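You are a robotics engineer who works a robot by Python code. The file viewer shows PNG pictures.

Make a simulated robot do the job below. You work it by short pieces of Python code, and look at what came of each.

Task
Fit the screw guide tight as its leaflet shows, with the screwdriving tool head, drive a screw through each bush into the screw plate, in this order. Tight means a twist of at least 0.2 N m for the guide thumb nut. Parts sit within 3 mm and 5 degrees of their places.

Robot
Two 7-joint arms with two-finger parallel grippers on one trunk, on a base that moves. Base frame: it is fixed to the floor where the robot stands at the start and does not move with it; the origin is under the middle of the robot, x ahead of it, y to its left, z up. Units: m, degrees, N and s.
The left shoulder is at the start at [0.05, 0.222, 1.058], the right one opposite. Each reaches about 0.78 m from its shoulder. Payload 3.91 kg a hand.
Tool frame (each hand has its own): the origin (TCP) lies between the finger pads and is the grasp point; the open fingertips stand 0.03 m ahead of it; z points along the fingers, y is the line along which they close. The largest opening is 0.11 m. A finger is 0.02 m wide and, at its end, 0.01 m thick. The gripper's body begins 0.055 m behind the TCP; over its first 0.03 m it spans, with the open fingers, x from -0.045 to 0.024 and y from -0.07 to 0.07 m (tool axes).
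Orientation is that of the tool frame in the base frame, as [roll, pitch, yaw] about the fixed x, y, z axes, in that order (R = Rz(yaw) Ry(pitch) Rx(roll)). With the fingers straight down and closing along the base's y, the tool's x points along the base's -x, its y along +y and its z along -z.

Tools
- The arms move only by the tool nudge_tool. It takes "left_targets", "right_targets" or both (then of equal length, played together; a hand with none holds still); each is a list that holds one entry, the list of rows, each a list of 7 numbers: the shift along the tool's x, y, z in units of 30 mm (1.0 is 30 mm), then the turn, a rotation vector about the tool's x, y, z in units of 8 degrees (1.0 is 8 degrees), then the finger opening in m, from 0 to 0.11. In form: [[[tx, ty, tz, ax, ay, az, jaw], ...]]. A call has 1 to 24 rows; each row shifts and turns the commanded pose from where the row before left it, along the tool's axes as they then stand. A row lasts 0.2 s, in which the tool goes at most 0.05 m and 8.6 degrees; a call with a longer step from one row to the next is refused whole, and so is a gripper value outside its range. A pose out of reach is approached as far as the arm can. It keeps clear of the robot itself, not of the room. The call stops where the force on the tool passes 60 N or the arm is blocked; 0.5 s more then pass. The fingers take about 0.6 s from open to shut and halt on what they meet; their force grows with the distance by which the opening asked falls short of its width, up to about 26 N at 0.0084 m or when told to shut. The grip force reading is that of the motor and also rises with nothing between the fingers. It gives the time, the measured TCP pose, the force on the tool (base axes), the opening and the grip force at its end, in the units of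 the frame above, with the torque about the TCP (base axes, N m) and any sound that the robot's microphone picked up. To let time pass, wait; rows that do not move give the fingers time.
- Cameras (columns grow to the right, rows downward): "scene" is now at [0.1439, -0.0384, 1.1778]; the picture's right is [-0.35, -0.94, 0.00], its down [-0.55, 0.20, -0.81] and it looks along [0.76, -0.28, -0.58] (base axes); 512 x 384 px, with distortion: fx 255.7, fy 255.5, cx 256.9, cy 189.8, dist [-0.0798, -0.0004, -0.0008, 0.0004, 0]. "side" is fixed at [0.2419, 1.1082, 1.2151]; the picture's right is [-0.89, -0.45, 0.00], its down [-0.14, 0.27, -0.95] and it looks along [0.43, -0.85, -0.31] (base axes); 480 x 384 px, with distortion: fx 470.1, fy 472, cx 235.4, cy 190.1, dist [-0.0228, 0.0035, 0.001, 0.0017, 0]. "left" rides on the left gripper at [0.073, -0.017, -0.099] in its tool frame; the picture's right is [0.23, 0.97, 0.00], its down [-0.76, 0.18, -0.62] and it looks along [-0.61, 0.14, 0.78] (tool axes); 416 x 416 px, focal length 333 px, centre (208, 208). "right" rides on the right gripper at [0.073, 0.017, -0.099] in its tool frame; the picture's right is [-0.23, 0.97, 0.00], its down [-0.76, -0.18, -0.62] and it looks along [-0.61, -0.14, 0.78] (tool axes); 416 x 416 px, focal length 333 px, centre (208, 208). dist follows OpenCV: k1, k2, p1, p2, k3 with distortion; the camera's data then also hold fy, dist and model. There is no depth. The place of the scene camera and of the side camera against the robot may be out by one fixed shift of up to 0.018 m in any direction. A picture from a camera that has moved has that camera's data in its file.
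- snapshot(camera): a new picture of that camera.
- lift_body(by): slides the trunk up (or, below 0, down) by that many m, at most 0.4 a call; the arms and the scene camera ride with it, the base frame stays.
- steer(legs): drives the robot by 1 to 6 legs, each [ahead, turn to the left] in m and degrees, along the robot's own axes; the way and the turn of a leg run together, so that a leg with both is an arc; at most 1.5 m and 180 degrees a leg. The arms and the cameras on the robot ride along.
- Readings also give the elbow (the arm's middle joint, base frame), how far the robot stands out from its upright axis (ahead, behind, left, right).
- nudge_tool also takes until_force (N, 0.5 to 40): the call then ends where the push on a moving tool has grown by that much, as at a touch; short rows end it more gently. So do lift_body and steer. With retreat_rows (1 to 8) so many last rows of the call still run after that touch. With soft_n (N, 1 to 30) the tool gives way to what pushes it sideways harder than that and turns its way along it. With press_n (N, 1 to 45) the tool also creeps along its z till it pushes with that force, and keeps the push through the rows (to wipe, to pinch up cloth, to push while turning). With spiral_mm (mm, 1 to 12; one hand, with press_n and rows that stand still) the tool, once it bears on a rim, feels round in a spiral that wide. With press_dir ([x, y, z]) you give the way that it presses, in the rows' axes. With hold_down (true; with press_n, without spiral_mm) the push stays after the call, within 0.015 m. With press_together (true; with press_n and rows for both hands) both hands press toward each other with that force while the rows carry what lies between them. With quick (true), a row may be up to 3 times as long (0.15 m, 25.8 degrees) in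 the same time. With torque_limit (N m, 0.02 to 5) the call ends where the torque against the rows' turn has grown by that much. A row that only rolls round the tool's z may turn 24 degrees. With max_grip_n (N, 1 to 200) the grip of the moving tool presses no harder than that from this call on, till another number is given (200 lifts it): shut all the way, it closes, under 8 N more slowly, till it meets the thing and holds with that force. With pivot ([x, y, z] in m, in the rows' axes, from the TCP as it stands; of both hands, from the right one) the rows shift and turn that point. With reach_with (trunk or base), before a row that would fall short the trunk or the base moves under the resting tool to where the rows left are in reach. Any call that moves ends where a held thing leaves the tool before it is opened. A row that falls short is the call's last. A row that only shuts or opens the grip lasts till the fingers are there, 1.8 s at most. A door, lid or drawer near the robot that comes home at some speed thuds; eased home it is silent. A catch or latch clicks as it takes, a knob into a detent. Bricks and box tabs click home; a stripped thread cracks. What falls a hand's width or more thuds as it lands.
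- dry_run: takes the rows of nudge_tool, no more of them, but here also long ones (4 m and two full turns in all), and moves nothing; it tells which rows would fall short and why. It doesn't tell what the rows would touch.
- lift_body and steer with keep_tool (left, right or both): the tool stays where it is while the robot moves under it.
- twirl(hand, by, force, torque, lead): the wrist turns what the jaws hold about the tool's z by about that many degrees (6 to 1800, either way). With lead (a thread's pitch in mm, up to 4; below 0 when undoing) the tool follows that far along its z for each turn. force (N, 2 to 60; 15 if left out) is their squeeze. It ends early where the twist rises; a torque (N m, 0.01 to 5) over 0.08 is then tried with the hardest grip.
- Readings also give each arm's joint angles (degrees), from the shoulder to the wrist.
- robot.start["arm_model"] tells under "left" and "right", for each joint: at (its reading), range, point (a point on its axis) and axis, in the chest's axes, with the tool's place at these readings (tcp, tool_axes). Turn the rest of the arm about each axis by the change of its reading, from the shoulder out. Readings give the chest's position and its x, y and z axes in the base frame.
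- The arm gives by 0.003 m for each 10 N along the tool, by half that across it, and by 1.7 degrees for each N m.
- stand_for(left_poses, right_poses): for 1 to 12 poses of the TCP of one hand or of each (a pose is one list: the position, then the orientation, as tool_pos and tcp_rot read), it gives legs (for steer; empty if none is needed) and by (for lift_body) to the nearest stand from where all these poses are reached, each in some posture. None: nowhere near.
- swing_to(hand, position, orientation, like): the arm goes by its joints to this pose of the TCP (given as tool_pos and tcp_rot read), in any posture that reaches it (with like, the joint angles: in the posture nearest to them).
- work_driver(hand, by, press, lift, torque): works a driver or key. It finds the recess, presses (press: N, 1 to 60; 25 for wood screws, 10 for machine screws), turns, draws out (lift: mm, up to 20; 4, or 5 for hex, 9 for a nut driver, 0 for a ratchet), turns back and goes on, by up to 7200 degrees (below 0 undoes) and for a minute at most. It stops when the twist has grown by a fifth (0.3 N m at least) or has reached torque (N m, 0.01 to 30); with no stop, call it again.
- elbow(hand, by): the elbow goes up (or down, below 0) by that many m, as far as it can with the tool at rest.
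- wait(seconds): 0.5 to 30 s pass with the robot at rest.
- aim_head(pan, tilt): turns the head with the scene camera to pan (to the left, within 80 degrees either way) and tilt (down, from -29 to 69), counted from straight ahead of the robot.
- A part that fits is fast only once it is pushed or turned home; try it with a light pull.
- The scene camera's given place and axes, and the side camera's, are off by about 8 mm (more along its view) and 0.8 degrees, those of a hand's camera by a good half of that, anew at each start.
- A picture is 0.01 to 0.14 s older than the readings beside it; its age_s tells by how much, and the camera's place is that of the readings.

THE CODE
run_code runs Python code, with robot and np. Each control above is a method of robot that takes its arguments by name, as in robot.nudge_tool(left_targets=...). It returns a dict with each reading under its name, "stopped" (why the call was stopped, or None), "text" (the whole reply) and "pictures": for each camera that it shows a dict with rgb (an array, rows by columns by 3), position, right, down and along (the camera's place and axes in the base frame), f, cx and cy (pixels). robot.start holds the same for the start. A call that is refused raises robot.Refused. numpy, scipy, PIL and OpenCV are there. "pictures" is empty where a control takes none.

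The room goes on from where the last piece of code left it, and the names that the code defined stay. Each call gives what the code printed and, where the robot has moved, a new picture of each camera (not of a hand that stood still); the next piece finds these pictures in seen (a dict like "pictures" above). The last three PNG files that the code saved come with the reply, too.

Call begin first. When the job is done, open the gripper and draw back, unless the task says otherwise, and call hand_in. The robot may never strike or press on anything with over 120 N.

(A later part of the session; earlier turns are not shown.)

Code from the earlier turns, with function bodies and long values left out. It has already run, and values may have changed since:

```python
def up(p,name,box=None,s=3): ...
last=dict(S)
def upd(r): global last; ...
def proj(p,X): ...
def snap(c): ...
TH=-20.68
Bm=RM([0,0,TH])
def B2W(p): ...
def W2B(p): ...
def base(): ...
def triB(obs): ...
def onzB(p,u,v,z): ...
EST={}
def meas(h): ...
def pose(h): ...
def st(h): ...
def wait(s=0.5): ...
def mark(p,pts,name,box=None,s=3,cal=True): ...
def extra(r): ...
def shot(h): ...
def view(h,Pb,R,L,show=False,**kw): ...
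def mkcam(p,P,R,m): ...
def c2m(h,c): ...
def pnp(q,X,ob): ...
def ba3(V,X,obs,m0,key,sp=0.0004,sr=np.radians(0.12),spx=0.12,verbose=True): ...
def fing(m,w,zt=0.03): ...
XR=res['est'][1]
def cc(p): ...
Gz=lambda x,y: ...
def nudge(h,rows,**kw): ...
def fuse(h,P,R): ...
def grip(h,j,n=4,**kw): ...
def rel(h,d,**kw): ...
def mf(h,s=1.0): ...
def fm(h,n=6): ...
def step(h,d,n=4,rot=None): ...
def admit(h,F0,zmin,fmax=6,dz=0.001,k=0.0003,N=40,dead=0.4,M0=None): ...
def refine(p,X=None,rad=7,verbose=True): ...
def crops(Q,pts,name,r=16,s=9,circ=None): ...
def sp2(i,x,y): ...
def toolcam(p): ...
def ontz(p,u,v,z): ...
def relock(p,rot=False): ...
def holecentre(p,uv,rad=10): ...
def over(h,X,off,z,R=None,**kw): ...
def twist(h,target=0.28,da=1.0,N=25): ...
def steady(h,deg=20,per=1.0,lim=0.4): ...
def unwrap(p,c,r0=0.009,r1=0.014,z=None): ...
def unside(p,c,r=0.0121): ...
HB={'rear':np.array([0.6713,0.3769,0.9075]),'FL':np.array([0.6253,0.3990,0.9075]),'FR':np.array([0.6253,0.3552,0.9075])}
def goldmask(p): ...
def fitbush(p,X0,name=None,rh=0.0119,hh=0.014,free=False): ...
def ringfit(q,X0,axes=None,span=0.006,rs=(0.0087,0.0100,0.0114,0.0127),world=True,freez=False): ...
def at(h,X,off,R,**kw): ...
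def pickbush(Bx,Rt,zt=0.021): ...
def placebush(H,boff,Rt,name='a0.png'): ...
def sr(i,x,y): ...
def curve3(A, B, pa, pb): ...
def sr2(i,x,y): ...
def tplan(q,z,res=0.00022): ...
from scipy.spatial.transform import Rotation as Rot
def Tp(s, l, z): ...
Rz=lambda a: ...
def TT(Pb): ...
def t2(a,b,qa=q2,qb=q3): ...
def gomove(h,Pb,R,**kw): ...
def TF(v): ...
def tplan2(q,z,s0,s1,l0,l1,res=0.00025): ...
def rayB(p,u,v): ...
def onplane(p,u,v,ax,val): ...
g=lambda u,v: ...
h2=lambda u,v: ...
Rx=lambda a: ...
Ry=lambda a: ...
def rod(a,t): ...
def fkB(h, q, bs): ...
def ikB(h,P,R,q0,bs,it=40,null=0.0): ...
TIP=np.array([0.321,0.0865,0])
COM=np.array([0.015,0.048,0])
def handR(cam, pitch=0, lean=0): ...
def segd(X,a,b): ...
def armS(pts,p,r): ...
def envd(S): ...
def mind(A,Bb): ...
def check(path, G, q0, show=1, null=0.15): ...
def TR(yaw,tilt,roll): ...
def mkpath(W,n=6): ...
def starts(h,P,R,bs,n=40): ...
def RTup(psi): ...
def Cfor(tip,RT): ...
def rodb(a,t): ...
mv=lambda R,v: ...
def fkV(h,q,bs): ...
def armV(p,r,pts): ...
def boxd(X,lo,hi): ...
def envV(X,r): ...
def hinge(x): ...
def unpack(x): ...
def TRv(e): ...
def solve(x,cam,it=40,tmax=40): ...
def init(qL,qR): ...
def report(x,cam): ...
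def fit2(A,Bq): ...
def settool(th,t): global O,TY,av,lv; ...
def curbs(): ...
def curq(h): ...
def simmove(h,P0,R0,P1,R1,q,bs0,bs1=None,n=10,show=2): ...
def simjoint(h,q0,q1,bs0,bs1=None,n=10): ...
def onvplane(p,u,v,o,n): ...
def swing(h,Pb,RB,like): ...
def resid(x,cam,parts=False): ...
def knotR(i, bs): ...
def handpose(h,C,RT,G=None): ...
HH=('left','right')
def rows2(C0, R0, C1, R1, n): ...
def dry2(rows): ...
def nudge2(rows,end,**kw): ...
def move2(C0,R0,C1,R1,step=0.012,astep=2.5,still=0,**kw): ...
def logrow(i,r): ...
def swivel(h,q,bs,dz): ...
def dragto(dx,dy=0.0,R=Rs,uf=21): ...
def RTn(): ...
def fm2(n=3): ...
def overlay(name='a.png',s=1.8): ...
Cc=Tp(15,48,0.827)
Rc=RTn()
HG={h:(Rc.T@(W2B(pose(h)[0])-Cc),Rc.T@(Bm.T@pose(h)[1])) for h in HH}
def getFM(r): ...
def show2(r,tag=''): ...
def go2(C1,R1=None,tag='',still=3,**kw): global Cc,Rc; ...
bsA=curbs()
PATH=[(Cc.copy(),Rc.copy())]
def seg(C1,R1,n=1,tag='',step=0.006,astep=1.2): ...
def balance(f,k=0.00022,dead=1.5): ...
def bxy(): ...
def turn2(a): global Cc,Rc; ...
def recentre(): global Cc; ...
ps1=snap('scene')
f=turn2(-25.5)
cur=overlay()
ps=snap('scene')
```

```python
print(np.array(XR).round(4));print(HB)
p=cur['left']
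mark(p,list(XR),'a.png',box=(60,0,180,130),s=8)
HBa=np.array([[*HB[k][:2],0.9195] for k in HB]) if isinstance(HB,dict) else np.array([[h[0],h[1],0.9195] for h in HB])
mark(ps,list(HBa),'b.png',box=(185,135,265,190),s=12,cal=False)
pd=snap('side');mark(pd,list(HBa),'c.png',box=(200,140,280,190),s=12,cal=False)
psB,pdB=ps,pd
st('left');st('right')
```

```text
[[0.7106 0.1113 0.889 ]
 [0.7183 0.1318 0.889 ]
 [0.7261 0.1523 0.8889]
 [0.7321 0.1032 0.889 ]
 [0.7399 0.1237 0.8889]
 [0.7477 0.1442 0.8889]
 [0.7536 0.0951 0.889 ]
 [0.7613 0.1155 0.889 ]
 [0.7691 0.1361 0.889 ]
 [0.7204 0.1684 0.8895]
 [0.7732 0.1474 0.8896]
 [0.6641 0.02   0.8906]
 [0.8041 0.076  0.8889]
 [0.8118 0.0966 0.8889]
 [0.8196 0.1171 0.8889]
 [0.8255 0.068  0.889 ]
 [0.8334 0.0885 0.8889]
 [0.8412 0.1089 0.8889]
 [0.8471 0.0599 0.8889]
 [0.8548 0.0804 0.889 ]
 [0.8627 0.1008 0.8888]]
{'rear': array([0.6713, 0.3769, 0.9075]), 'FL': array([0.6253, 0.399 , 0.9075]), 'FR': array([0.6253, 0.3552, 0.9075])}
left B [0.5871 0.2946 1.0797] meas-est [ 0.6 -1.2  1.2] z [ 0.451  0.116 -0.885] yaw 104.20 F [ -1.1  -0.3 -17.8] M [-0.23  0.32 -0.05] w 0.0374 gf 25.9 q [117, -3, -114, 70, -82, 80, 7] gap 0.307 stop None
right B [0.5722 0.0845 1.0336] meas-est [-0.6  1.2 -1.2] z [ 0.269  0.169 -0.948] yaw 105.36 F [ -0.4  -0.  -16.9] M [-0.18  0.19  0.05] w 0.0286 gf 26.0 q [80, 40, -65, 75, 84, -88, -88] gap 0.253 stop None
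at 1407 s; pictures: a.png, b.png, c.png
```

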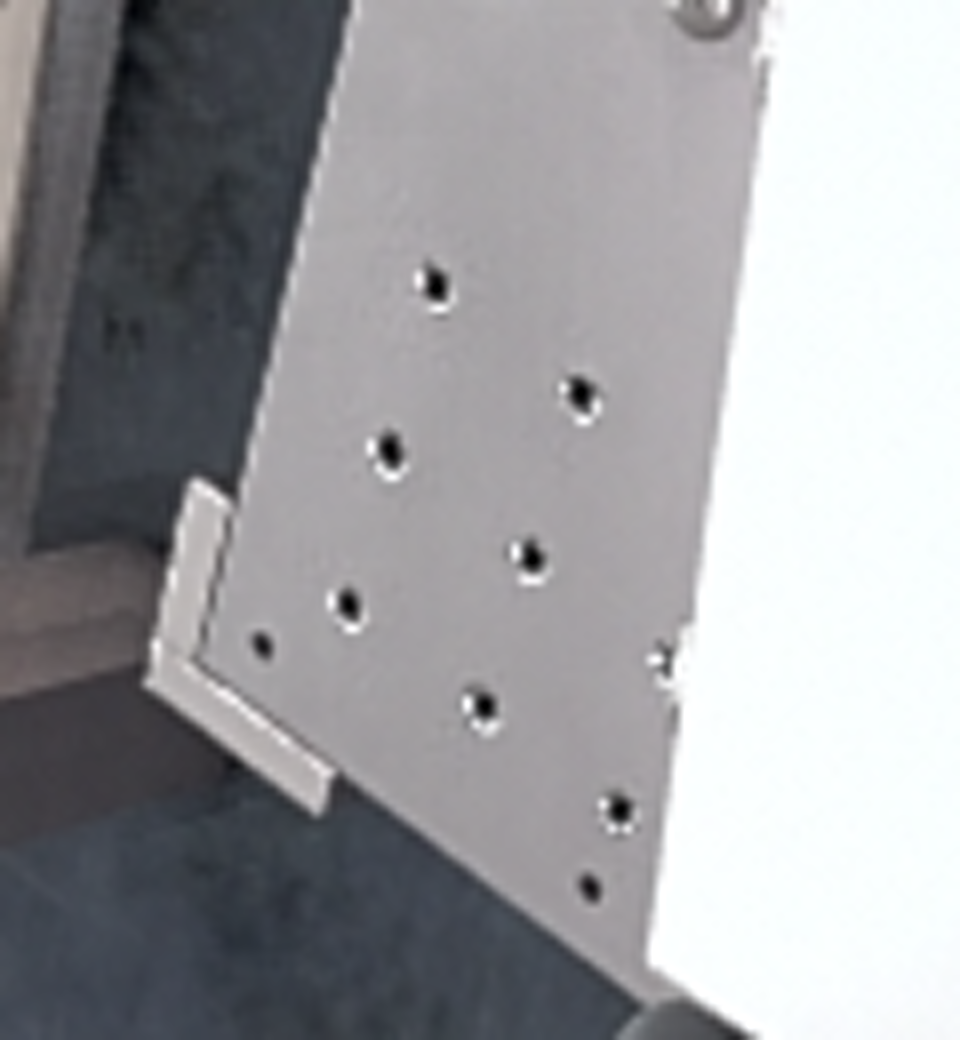

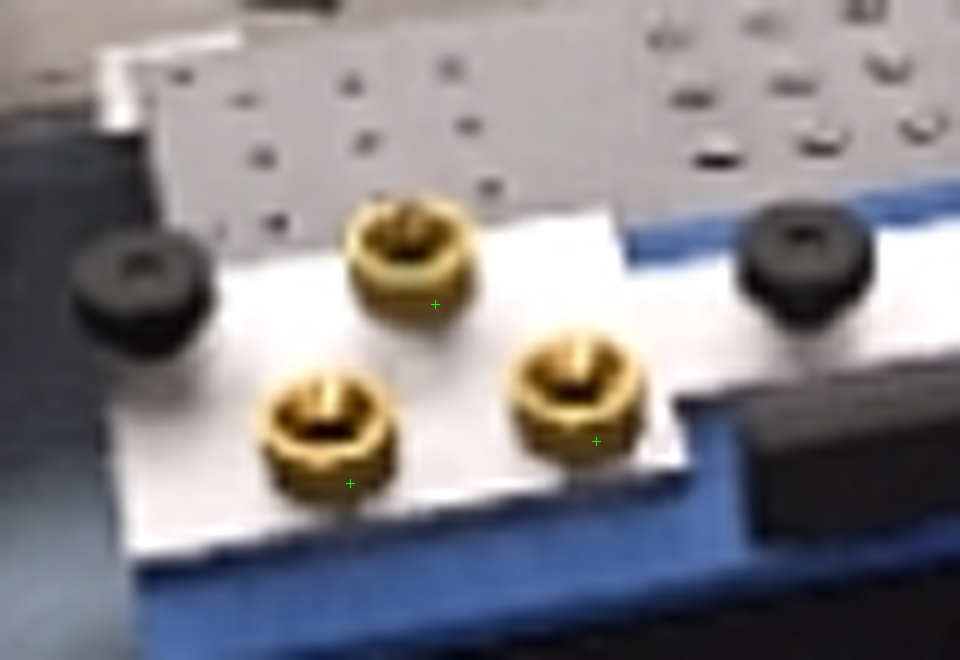

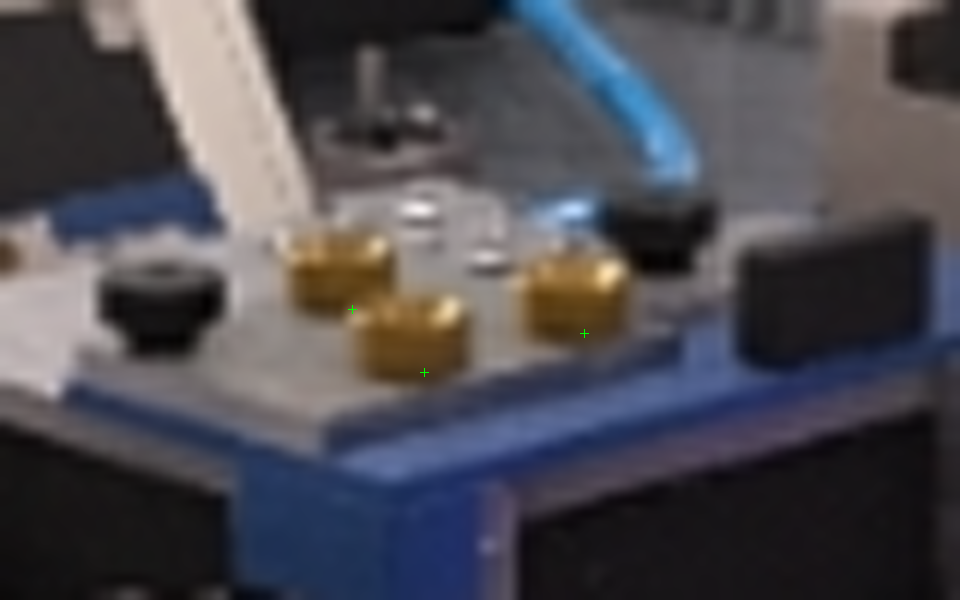

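```python
XB=np.array([W2B(x) for x in XR]);q=cc(p)
D=[]
for u,v in [(434,284),(389,450),(348,604),(579,393),(530,556),(483,706),(618,808)]:
    X=onzB(q,60+(u+0.5)/8-0.5,(v+0.5)/8-0.5,0.889);i=np.linalg.norm(XB[:,:2]-X[:2],axis=1).argmin();D.append(X-XB[i]);print(X,XB[i].round(4),((X-XB[i])*1000).round(1))
print(np.mean(D,0)*1000)
bsB=curbs();print(bsB)
for i in (6,7,10,13,14,15):
    C,RT=knotR(i,bsB);print(i,C.round(3),Rot.from_matrix(RT).as_euler('ZYX',degrees=True).round(1),'tip',(C+RT@(TIP-COM)).round(3))
print(Cc,Rot.from_matrix(Rc).as_euler('ZYX',degrees=True).round(1))
```

```text
[0.7745 0.36   0.889 ] [0.7714 0.3552 0.8889] [3.1 4.8 0.1]
[0.7745 0.3822 0.889 ] [0.7714 0.3771 0.889 ] [ 3.1  5.1 -0. ]
[0.7744 0.4044 0.889 ] [0.7715 0.399  0.8888] [2.9 5.4 0.2]
[0.7513 0.3598 0.889 ] [0.7483 0.3551 0.889 ] [ 3.   4.7 -0. ]
[0.7509 0.3817 0.889 ] [0.7484 0.3771 0.8889] [2.5 4.6 0.1]
[0.7508 0.4039 0.889 ] [0.7485 0.399  0.8889] [2.3 4.9 0.1]
[0.7276 0.4035 0.889 ] [0.7254 0.399  0.8889] [2.2 4.5 0.1]
[2.705  4.8862 0.0916]
(np.float64(0.07790435847418085), np.float64(0.44829673312519946), -14.520000000000003, np.float64(1.1740999999999997))
6 [0.588 0.191 1.058] [-73.1   5.4  18.2] tip [ 0.712 -0.091  1.041]
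7 [0.61  0.224 1.086] [-79.8  11.2  25.3] tip [ 0.699 -0.068  1.043]
10 [0.647 0.321 1.178] [-92.9  38.3  41.9] tip [0.662 0.064 1.008]
13 [0.637 0.392 1.274] [-93.2  75.5  55.2] tip [0.653 0.283 0.986]
14 [0.628 0.409 1.293] [-68.6  90.   81.2] tip [0.648 0.376 0.987]
15 [0.629 0.409 1.204] [ 104.9   90.  -105.3] tip [0.648 0.375 0.898]
[0.5864 0.1918 1.0468] [-72.9   5.4  17.8]
at 1407 s; pictures: none, as the robot has not moved
```

```python
DB=np.array([0.0027,0.0049,0])
bsB=(bsB[0],bsB[1],bsB[2],1.166)
PATH2=[(Cc.copy(),Rc.copy())];PATH1=list(PATH);PATH=PATH2
for i in (7,8,9,10):
    seg(*knotR(i,bsB),1,'k%d'%i,astep=1.0)
cur=overlay();st('left');st('right');ps=snap('scene');up(ps,'b.png',None,2.2)
```

```text
k7 t1410 l F[  4.4  -7.6 -14.9] M[-0.36 -0.16 -0.07] e[ 0.4  0.6 -0.8] w37.7 | r F[  2.3  -6.5 -16. ] M[-0.27 -0.08 -0.05] e[-0.7 -1.2  0.2] w28.6 | sum [  0.4   0.1 -34.6] None
     untwisted left 0.17
k8 t1414 l F[  8.4  -8.8 -13.4] M[-0.34 -0.18  0.08] e[ 1.5  1.7 -1.2] w37.7 | r F[  2.2  -8.8 -15. ] M[-0.28 -0.21  0.02] e[-1.3 -1.3 -0.2] w28.6 | sum [ -0.2   0.7 -35. ] None
     relieved 2.9 N
     untwisted right 0.21
k9 t1419 l F[  9.4  -7.5 -12.3] M[-0.41 -0.26  0.04] e[ 0.3  2.8 -2.9] w37.7 | r F[  7.2 -10.8 -12.9] M[-0.17 -0.09  0.12] e[-0.9 -0.3 -0.2] w28.6 | sum [  0.7  -0.1 -35.2] None
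     untwisted left 0.25
k10 t1424 l F[ 12.2  -6.8 -10.3] M[-0.36 -0.27  0.14] e[ 0.5  1.3 -4.2] w37.7 | r F[  9.2 -11.4 -10.6] M[-0.17 -0.06  0.15] e[-0.5 -1.1  0. ] w28.6 | sum [  0.4   0.4 -35. ] None
     untwisted left 0.24
left B [0.6677 0.3768 1.2583] meas-est [ 4.1  1.  -2.2] z [ 0.795  0.244 -0.555] yaw 48.68 F [  2.   -2.9 -17.2] M [-0.33  0.28  0.18] w 0.0377 gf 25.9 q [132, 3, -119, 69, -96, 83, -41] gap 0.291 stop None
right B [0.604  0.2585 1.0912] meas-est [-0.8  1.  -0.2] z [ 0.69   0.418 -0.591] yaw 58.01 F [ -1.5   2.9 -17.5] M [-0.16  0.13  0.07] w 0.0286 gf 26.1 q [69, 34, -57, 99, 67, -60, -28] gap 0.282 stop None
at 1424 s; pictures: scene, right, left, side, a.png, b.png
```

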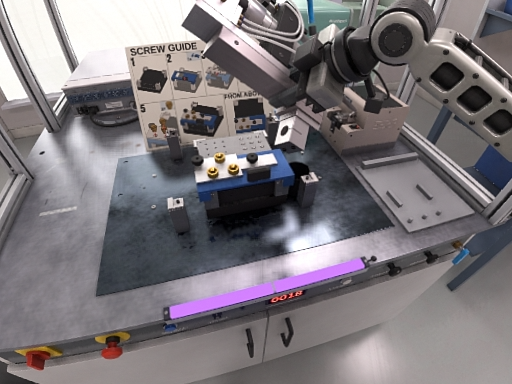

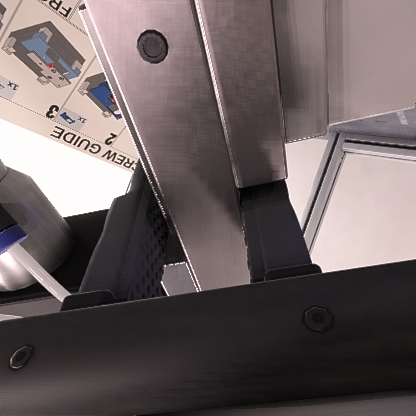

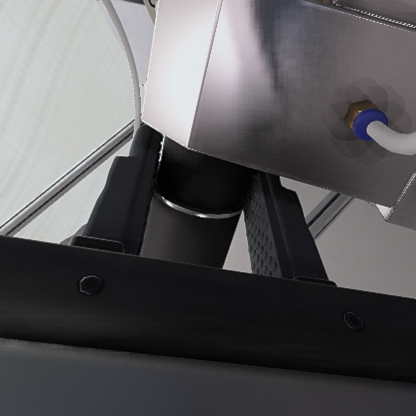

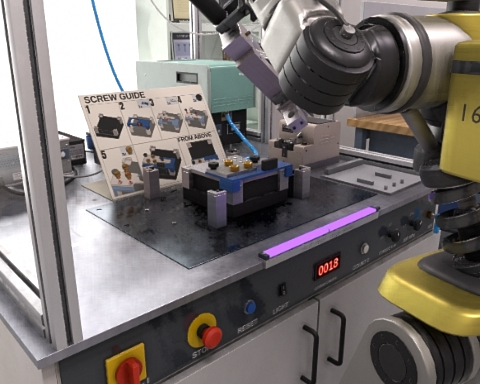

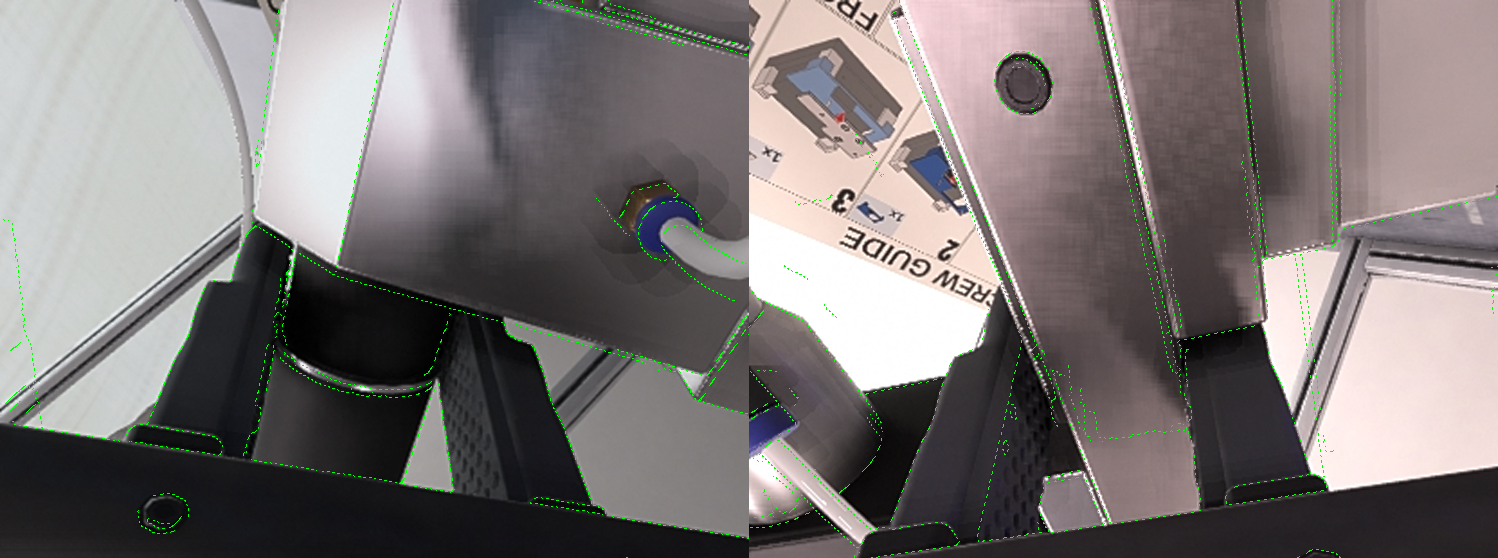

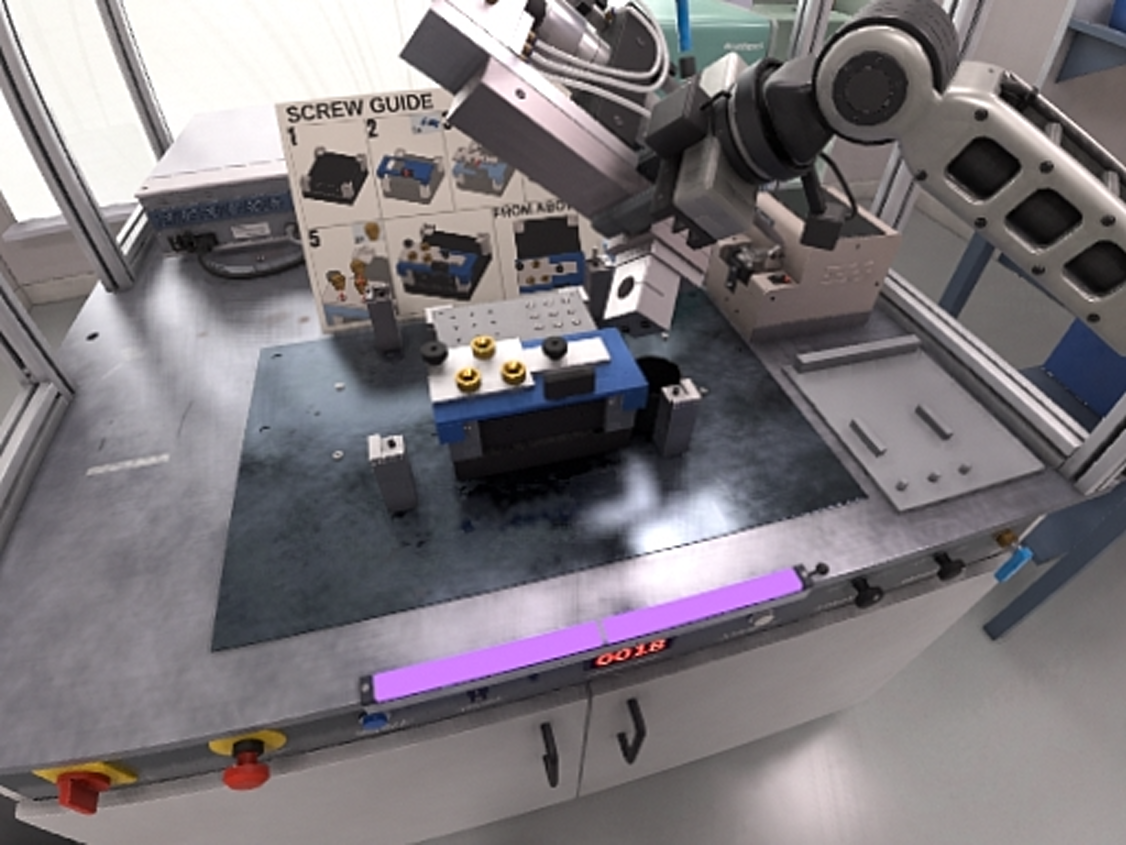

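```python
ROFF={'left':0.013,'right':0.010}
def balance(f,k=0.00022,dead=1.8):
    d=W2B(pose('right')[0]-pose('left')[0]);d/=np.linalg.norm(d)
    fi=(f['left'][0]-f['right'][0])@d/2
    if abs(fi)>dead:
        step('left',d*np.clip(fi*k*2,-0.002,0.002),n=2);print('     relieved %.1f N'%fi)
    for h in HH:
        R=Bm.T@pose(h)[1];y=R[:,1];m=(f[h][1]-np.cross(R[:,2]*ROFF[h],f[h][0]))@y
        if abs(m)>0.2: step(h,np.zeros(3),n=2,rot=y*np.clip(m*1.5,-0.5,0.5));print('     untwisted',h,round(m,2))
for i in (11,12,13,14):
    seg(*knotR(i,bsB),1,'k%d'%i,astep=1.0)
cur=overlay();st('left');st('right');ps=snap('scene');up(ps,'b.png',None,2.2);pd=snap('side');up(pd,'c.png',(120,0,400,230),4)
```

```text
k11 t1428 l F[14.2 -5.9 -7.7] M[-0.28 -0.29 -0.12] e[-0.7  1.3 -5.3] w37.7 | r F[ 12.7 -10.1  -7.9] M[-0.13 -0.13  0.2 ] e[-0.5 -0.8 -1.8] w28.6 | sum [  0.1  -0.2 -35. ] None
k12 t1431 l F[15.7 -2.7 -5.5] M[-0.21 -0.26  0.01] e[-0.2  2.  -5. ] w37.8 | r F[ 15.5 -10.   -4.5] M[-0.01 -0.04  0.36] e[-0.3 -1.9 -0.5] w28.6 | sum [ -0.5  -0.1 -35.1] None
k13 t1435 l F[15.8  0.8 -3.5] M[-0.15 -0.27 -0.01] e[-1.6  2.8 -4.8] w37.8 | r F[18.5 -7.7 -1.8] M[ 0.02 -0.14  0.54] e[-1.1 -0.1 -1.9] w28.6 | sum [  0.4  -0.2 -35.4] None
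     relieved -2.9 N
k14 t1439 l F[14.9  1.  -3.3] M[ 0.16 -0.24 -0.05] e[-0.5 -0.9 -8.8] w37.8 | r F[19.8 -3.5  2.2] M[ 0.09 -0.26  0.59] e[-0.3  0.8 -1.3] w29.1 | sum [ -0.3   2.6 -34.7] None
     relieved -3.1 N
left B [0.6359 0.3706 1.3866] meas-est [6.9 4.3 0.2] z [ 0.932  0.342 -0.122] yaw 20.17 F [  3.5   0.7 -16.7] M [-0.07  0.28 -0.15] w 0.0378 gf 26.1 q [145, -3, -124, 69, -108, 87, -87] gap 0.31 stop None
right B [0.5976 0.442  1.1853] meas-est [1.7 1.1 2.2] z [ 0.864  0.503 -0.012] yaw 30.23 F [ -2.7   1.8 -18.5] M [-0.68  0.02 -0.07] w 0.0291 gf 26.0 q [54, 2, -47, 105, 15, -51, 30] gap 0.407 stop None
at 1440 s; pictures: scene, right, left, side, a.png, b.png, c.png
```

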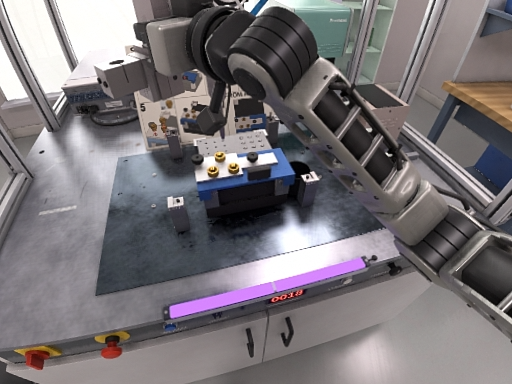

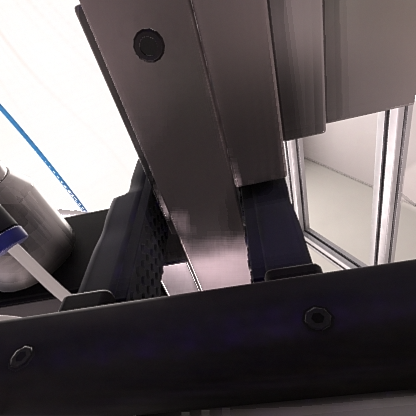

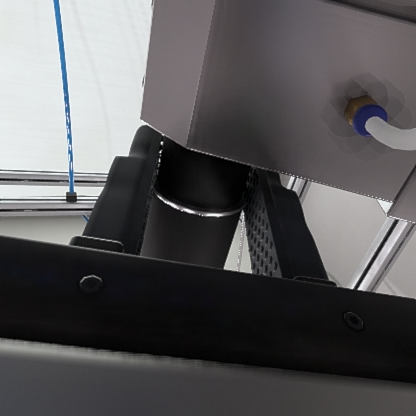

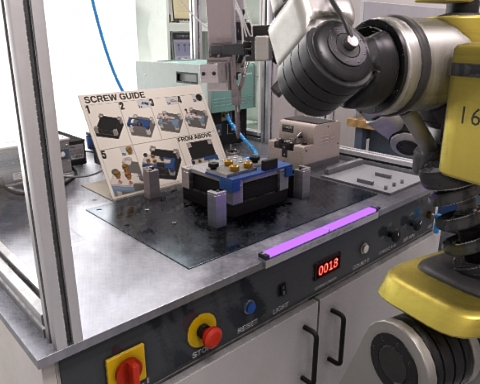

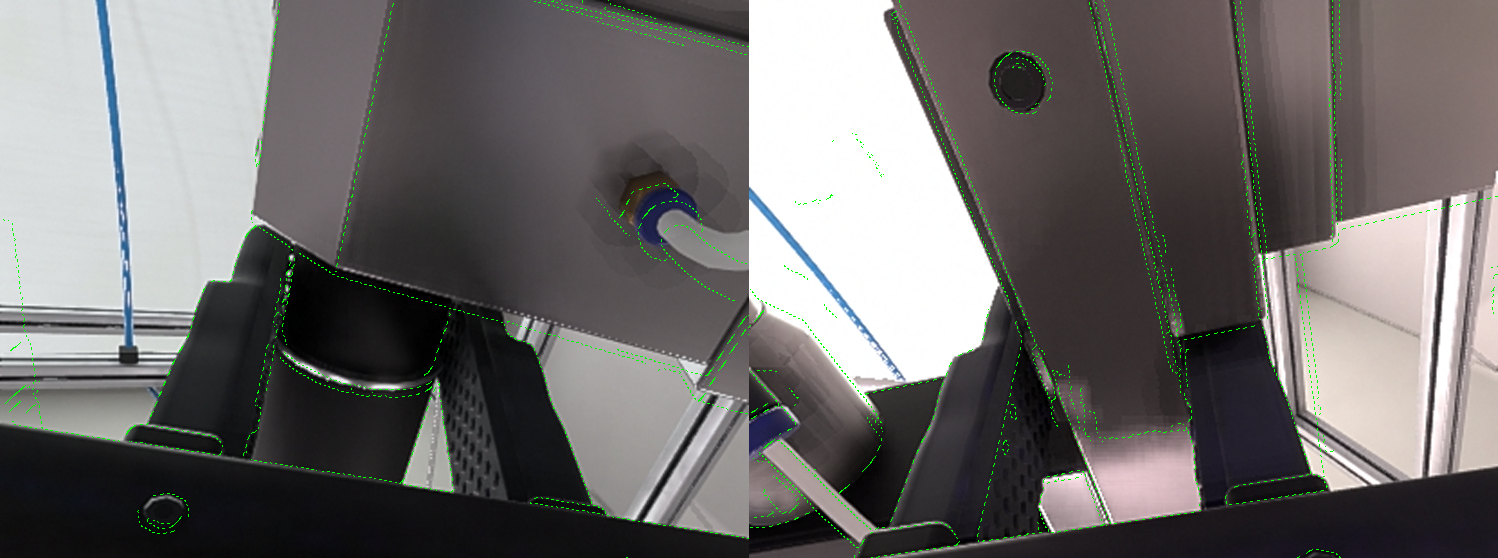

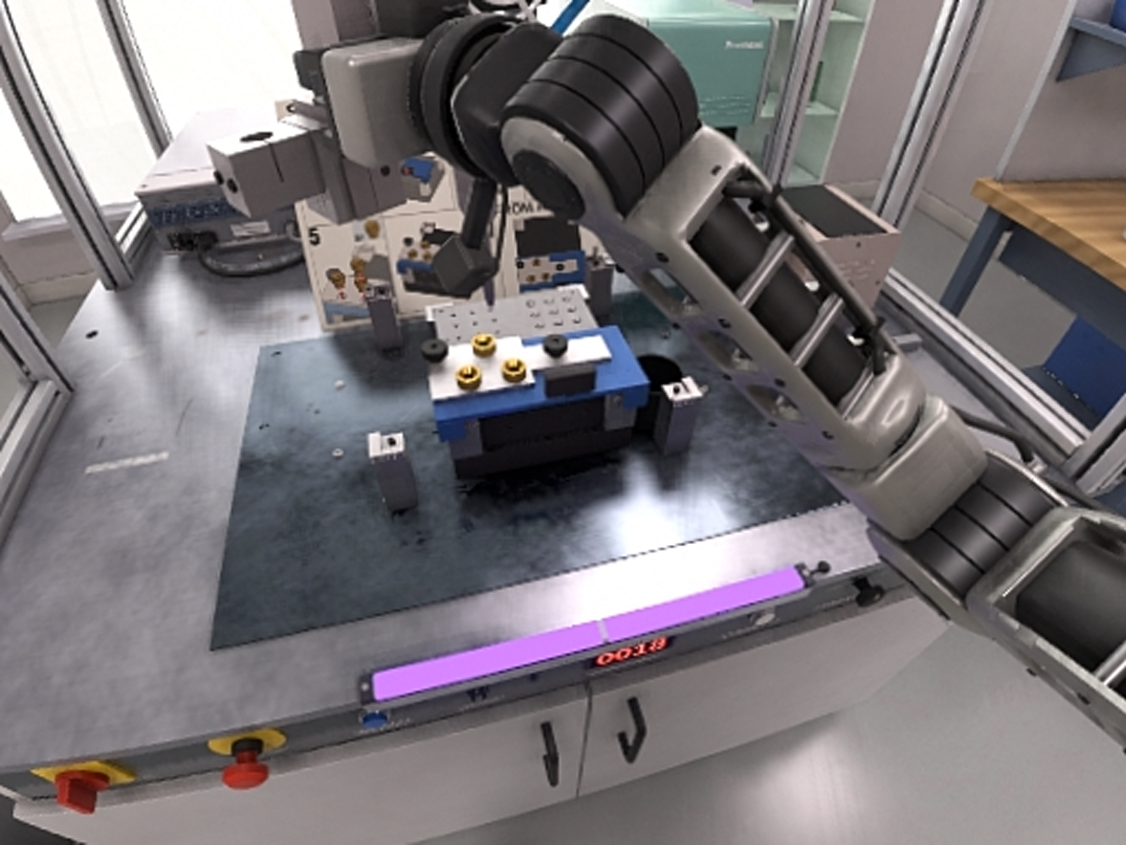

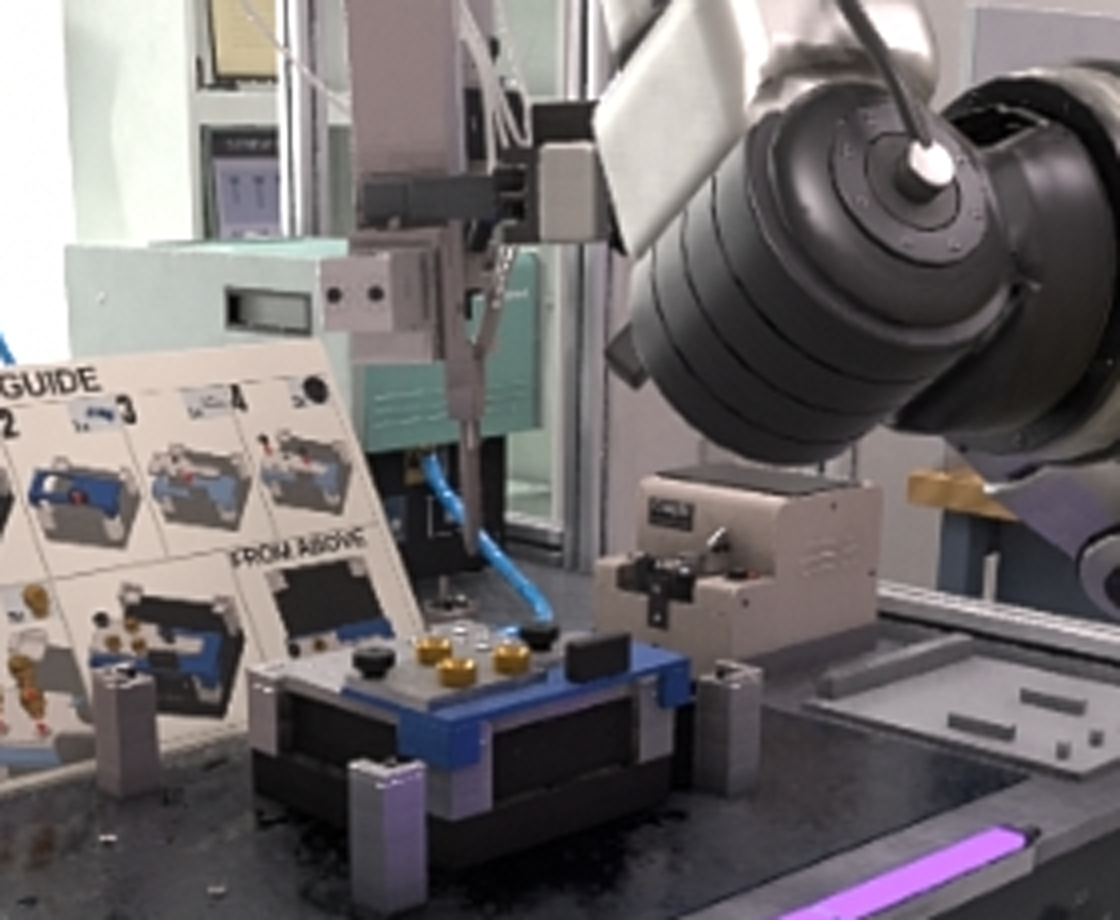

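```python
psU,pdU=ps,pd
r=upd(robot.aim_head(pan=10,tilt=-5));pu=snap('scene');up(pu,'a.png',None,2.4)
r=upd(robot.aim_head(pan=8,tilt=42));show2(wait(1))
ps=snap('scene');pd=snap('side')
up(ps,'b.png',(200,100,320,210),9);up(pd,'c.png',(195,80,285,190),9)
```

```text
t1444 l F[16.4  0.8 -2.9] M[ 0.12 -0.31 -0.07] e[ 0.1 -0.2 -8.1] w37.8 | r F[18.6 -2.7  1.3] M[ 0.08 -0.36  0.57] e[-1.9  0.  -2.1] w29.1 | sum [  0.4   2.5 -34.9] None
at 1444 s; pictures: scene, side, a.png, b.png, c.png
```

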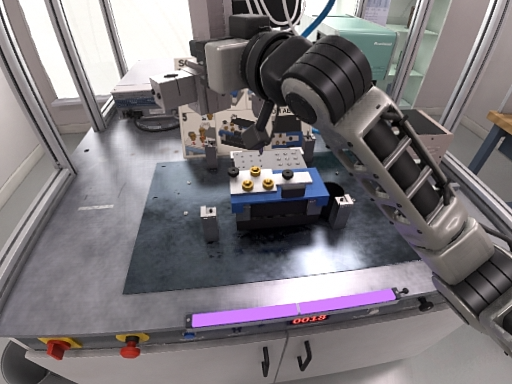

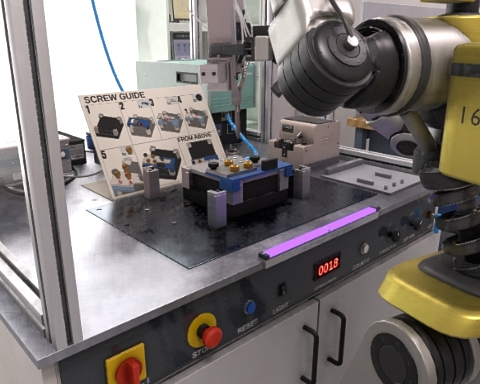

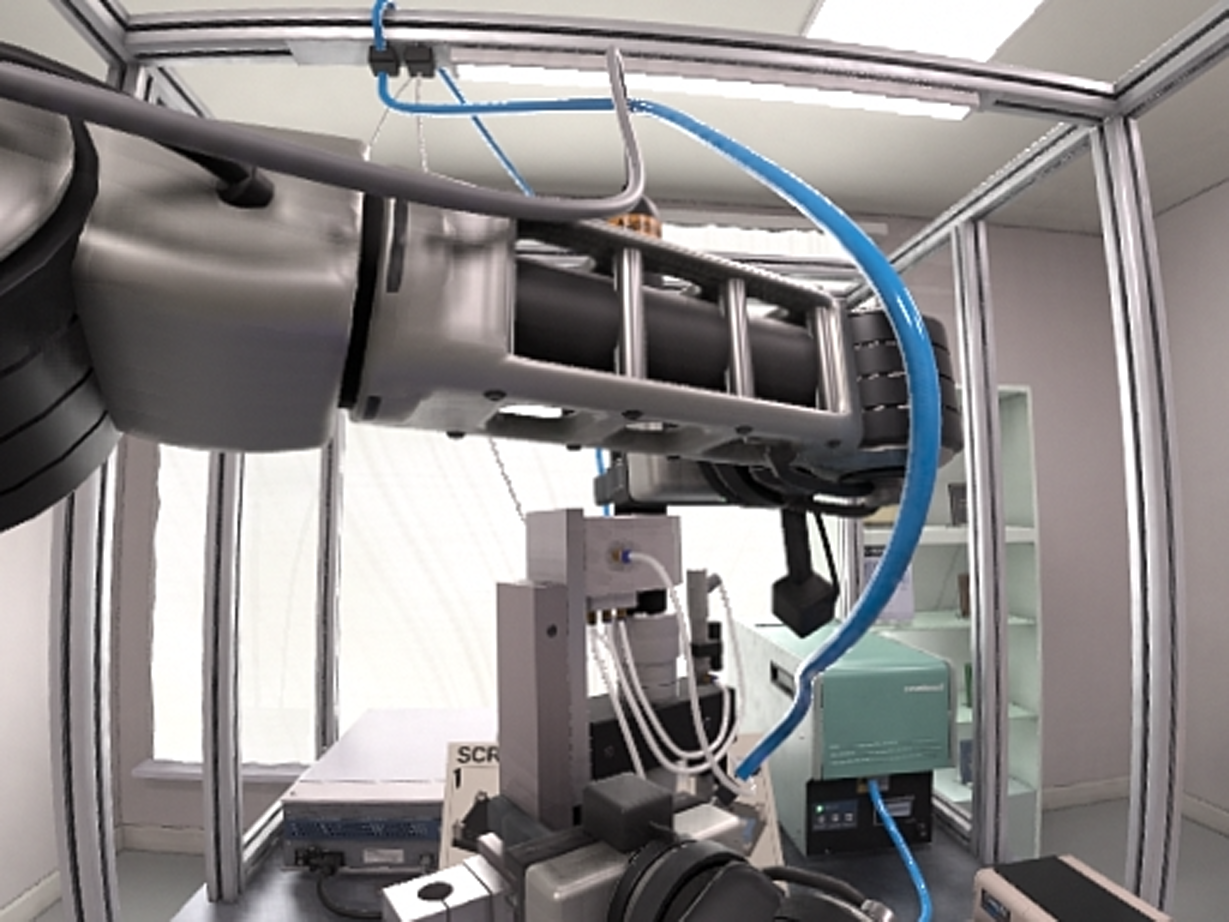

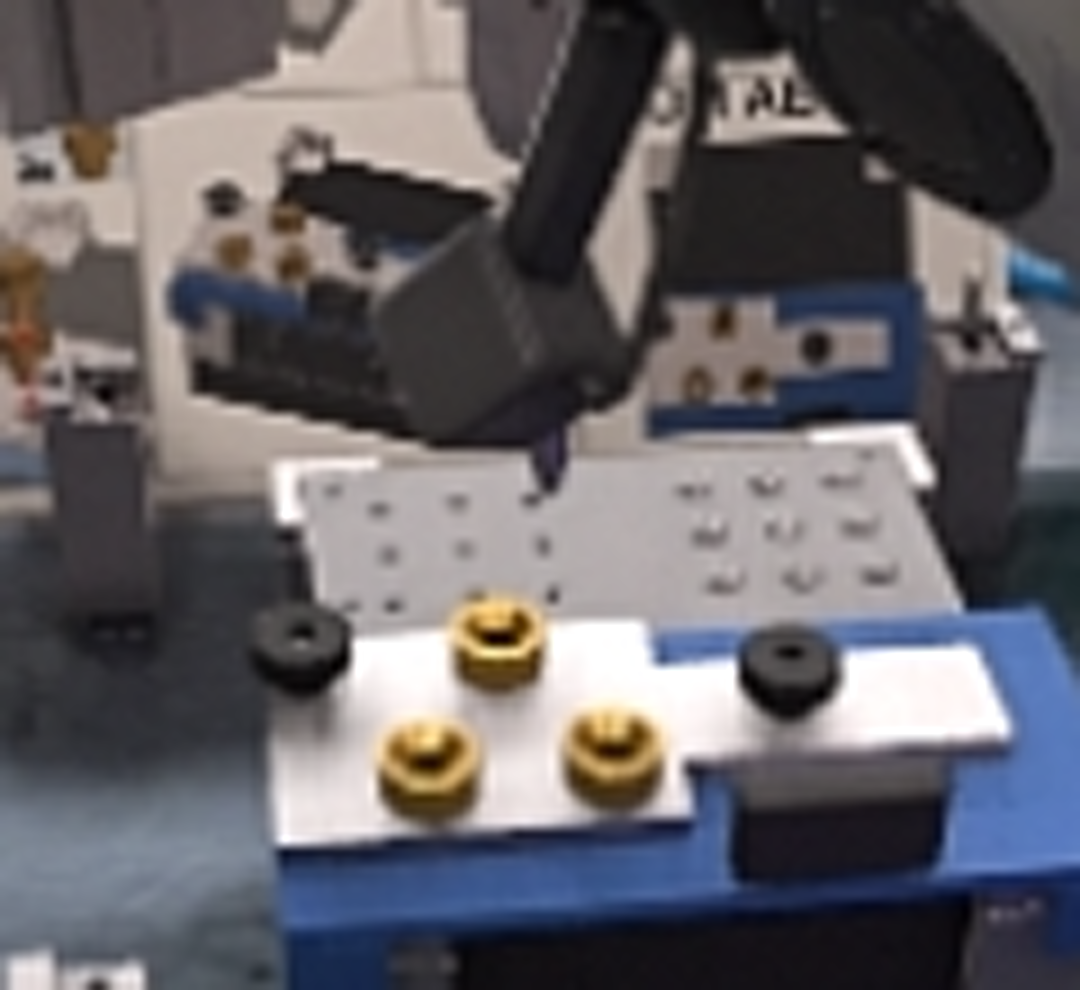

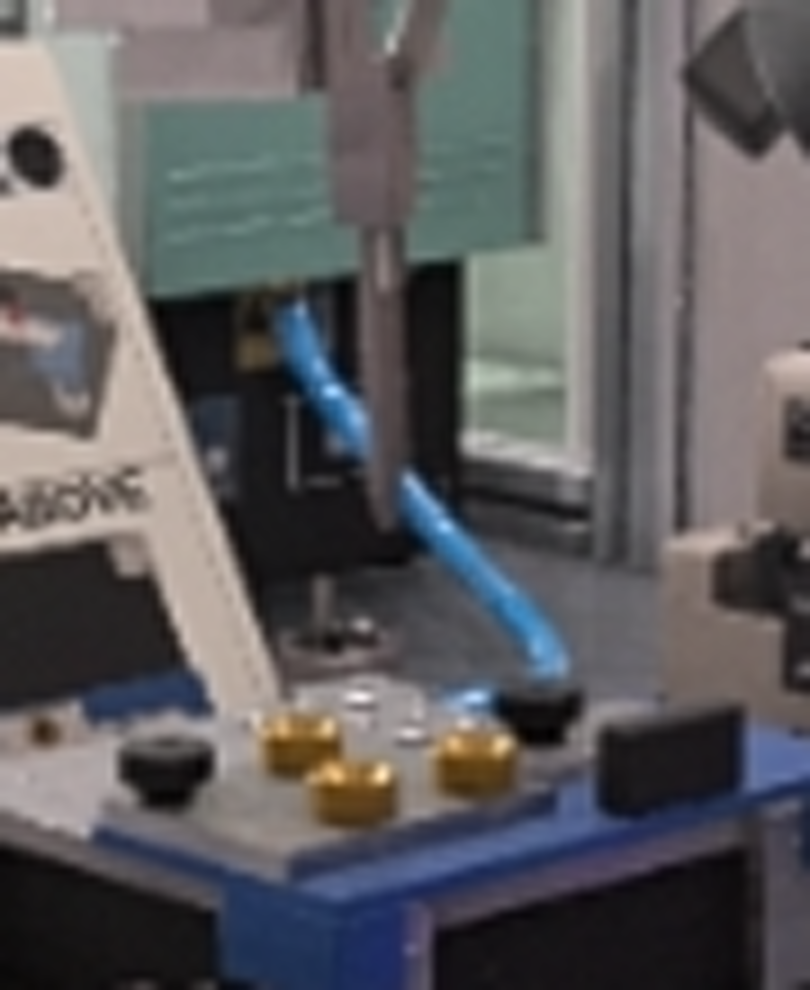

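```python
r=upd(robot.aim_head(pan=5,tilt=15));pu=snap('scene');up(pu,'a.png',(170,60,380,290),5)
up(pd,'b.png',(150,0,290,110),8)
r=upd(robot.aim_head(pan=8,tilt=42))
```

```text
at 1447 s; pictures: scene, side, a.png, b.png
```

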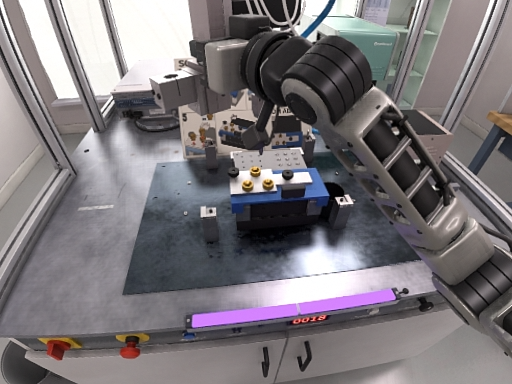

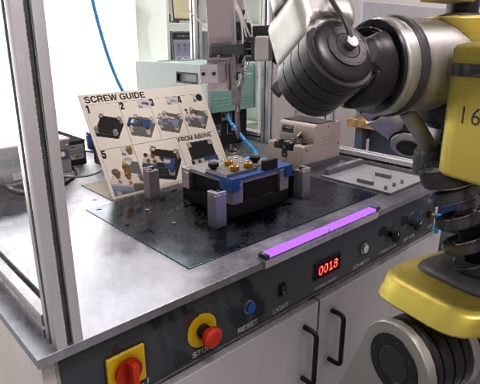

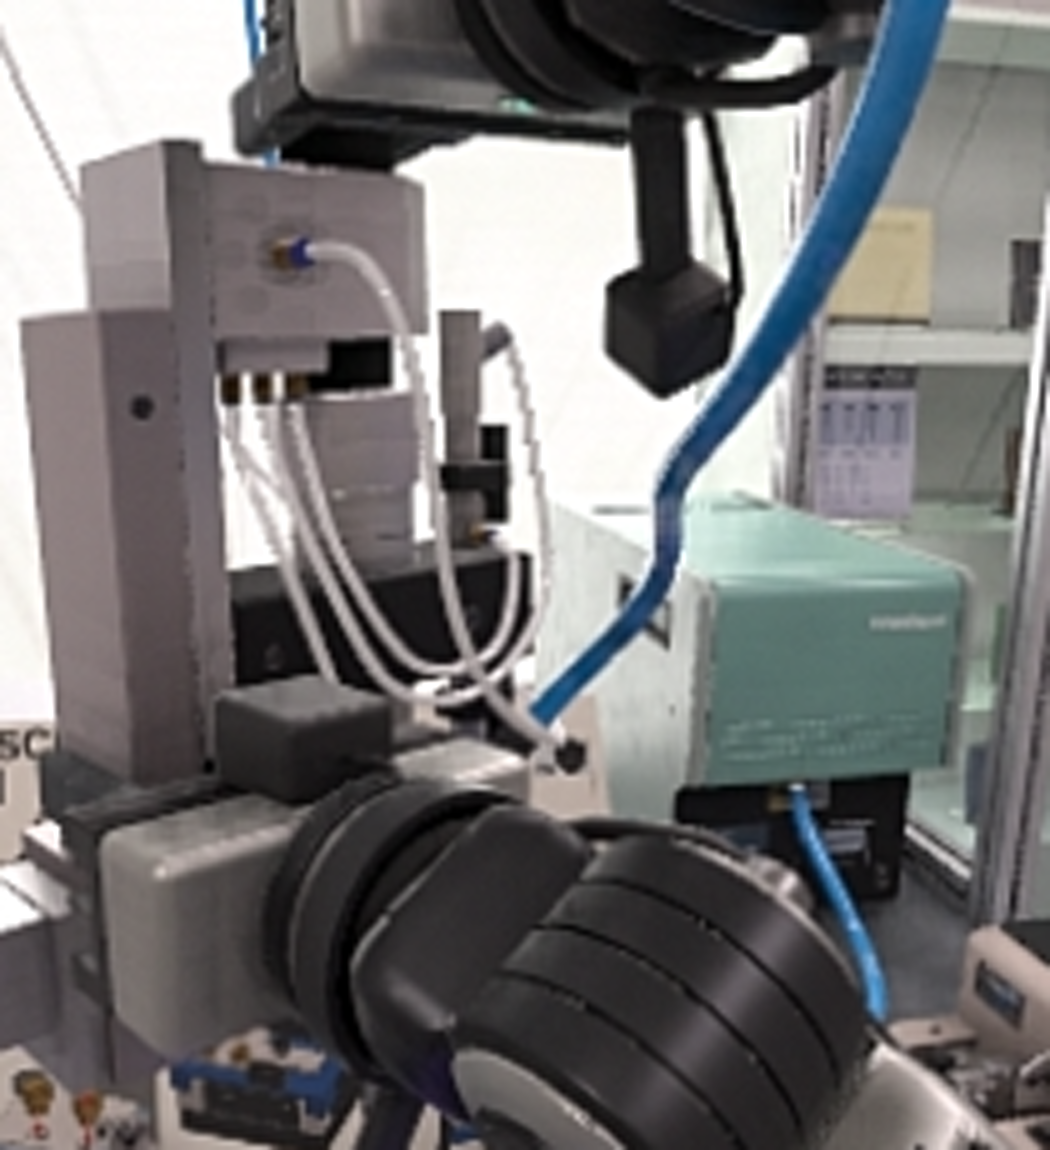

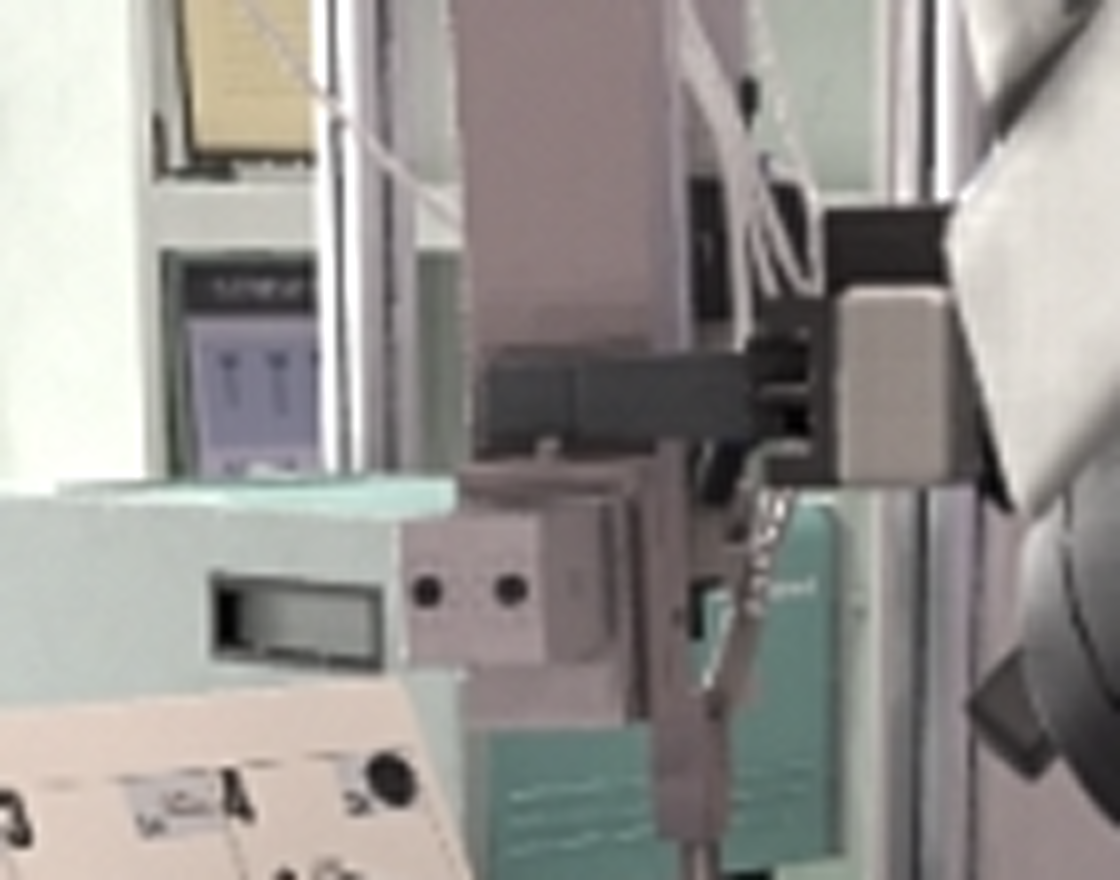

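```python
BU={k:np.array([*HB[k][:2],0.9195])+DB for k in HB}
def uvc(box,s): return lambda u,v:np.array([box[0]+(u+0.5)/s-0.5,box[1]+(v+0.5)/s-0.5])
fh=uvc((200,100),9);fs=uvc((195,80),9)
obsH=dict(rear=fh(498,635),FL=fh(429,755),FR=fh(614,740));obsS=dict(rear=fs(301,727),FL=fs(353,774),FR=fs(477,742))
dH=np.array([obsH[k]-proj(ps,B2W(BU[k])) for k in BU]);dS=np.array([obsS[k]-proj(pd,B2W(BU[k])) for k in BU]);print(dH.round(2),dS.round(2))
dH=dH.mean(0);dS=dS.mean(0)
X,e=triB([(ps,*(fh(551,488)-dH)),(pd,*(fs(385,528)-dS))]);print('tip stereo',X,e)
def toolpose():
    Pm={h:W2B(meas(h)[0]) for h in HH};Rm={h:Bm.T@meas(h)[1] for h in HH}
    d0=HG['right'][0]-HG['left'][0];d1=Pm['right']-Pm['left']
    Rr=Rm['right']@HG['right'][1].T
    R=Rot.align_vectors([d1/np.linalg.norm(d1),*Rr.T],[d0/np.linalg.norm(d0),*np.eye(3)],weights=[3,1,1,1])[0].as_matrix()
    C=Pm['right']-R@HG['right'][0];return C,R,Rr,Rm['left']@HG['left'][1].T,np.linalg.norm(d1)-np.linalg.norm(d0)
C,R,Rr,Rl,dl=toolpose()
tilt=lambda R:np.degrees(-R[:2,0]).round(2)
print('top leans toward (bx,by) deg: fit',tilt(R),'right hand',tilt(Rr),'left hand',tilt(Rl),'dl',dl,'tip',C+R@(TIP-COM),'cmd tip',Cc+Rc@(TIP-COM))
# vertical in side picture vs nose tube
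for z in (0.975,1.05): print((proj(pd,B2W([X[0],X[1],z]))+dS-np.array([195,80])+0.5)*9)
```

```text
[[ 0.99 -3.45]
 [ 1.33 -4.26]
 [ 1.52 -4.37]] [[ 1.31 -5.07]
 [ 1.18 -5.16]
 [ 1.55 -5.45]]
tip stereo [0.6517 0.3719 0.9769] [0.7, 0.7]
top leans toward (bx,by) deg: fit [1.68 0.68] right hand [1.82 0.46] left hand [2.22 0.92] dl 0.0007571998880278041 tip [0.6434 0.3742 0.9799] cmd tip [0.6479 0.3756 0.9787]
[383.8272 533.5144]
[384.0237 251.2881]
at 1447 s; pictures: none, as the robot has not moved
```

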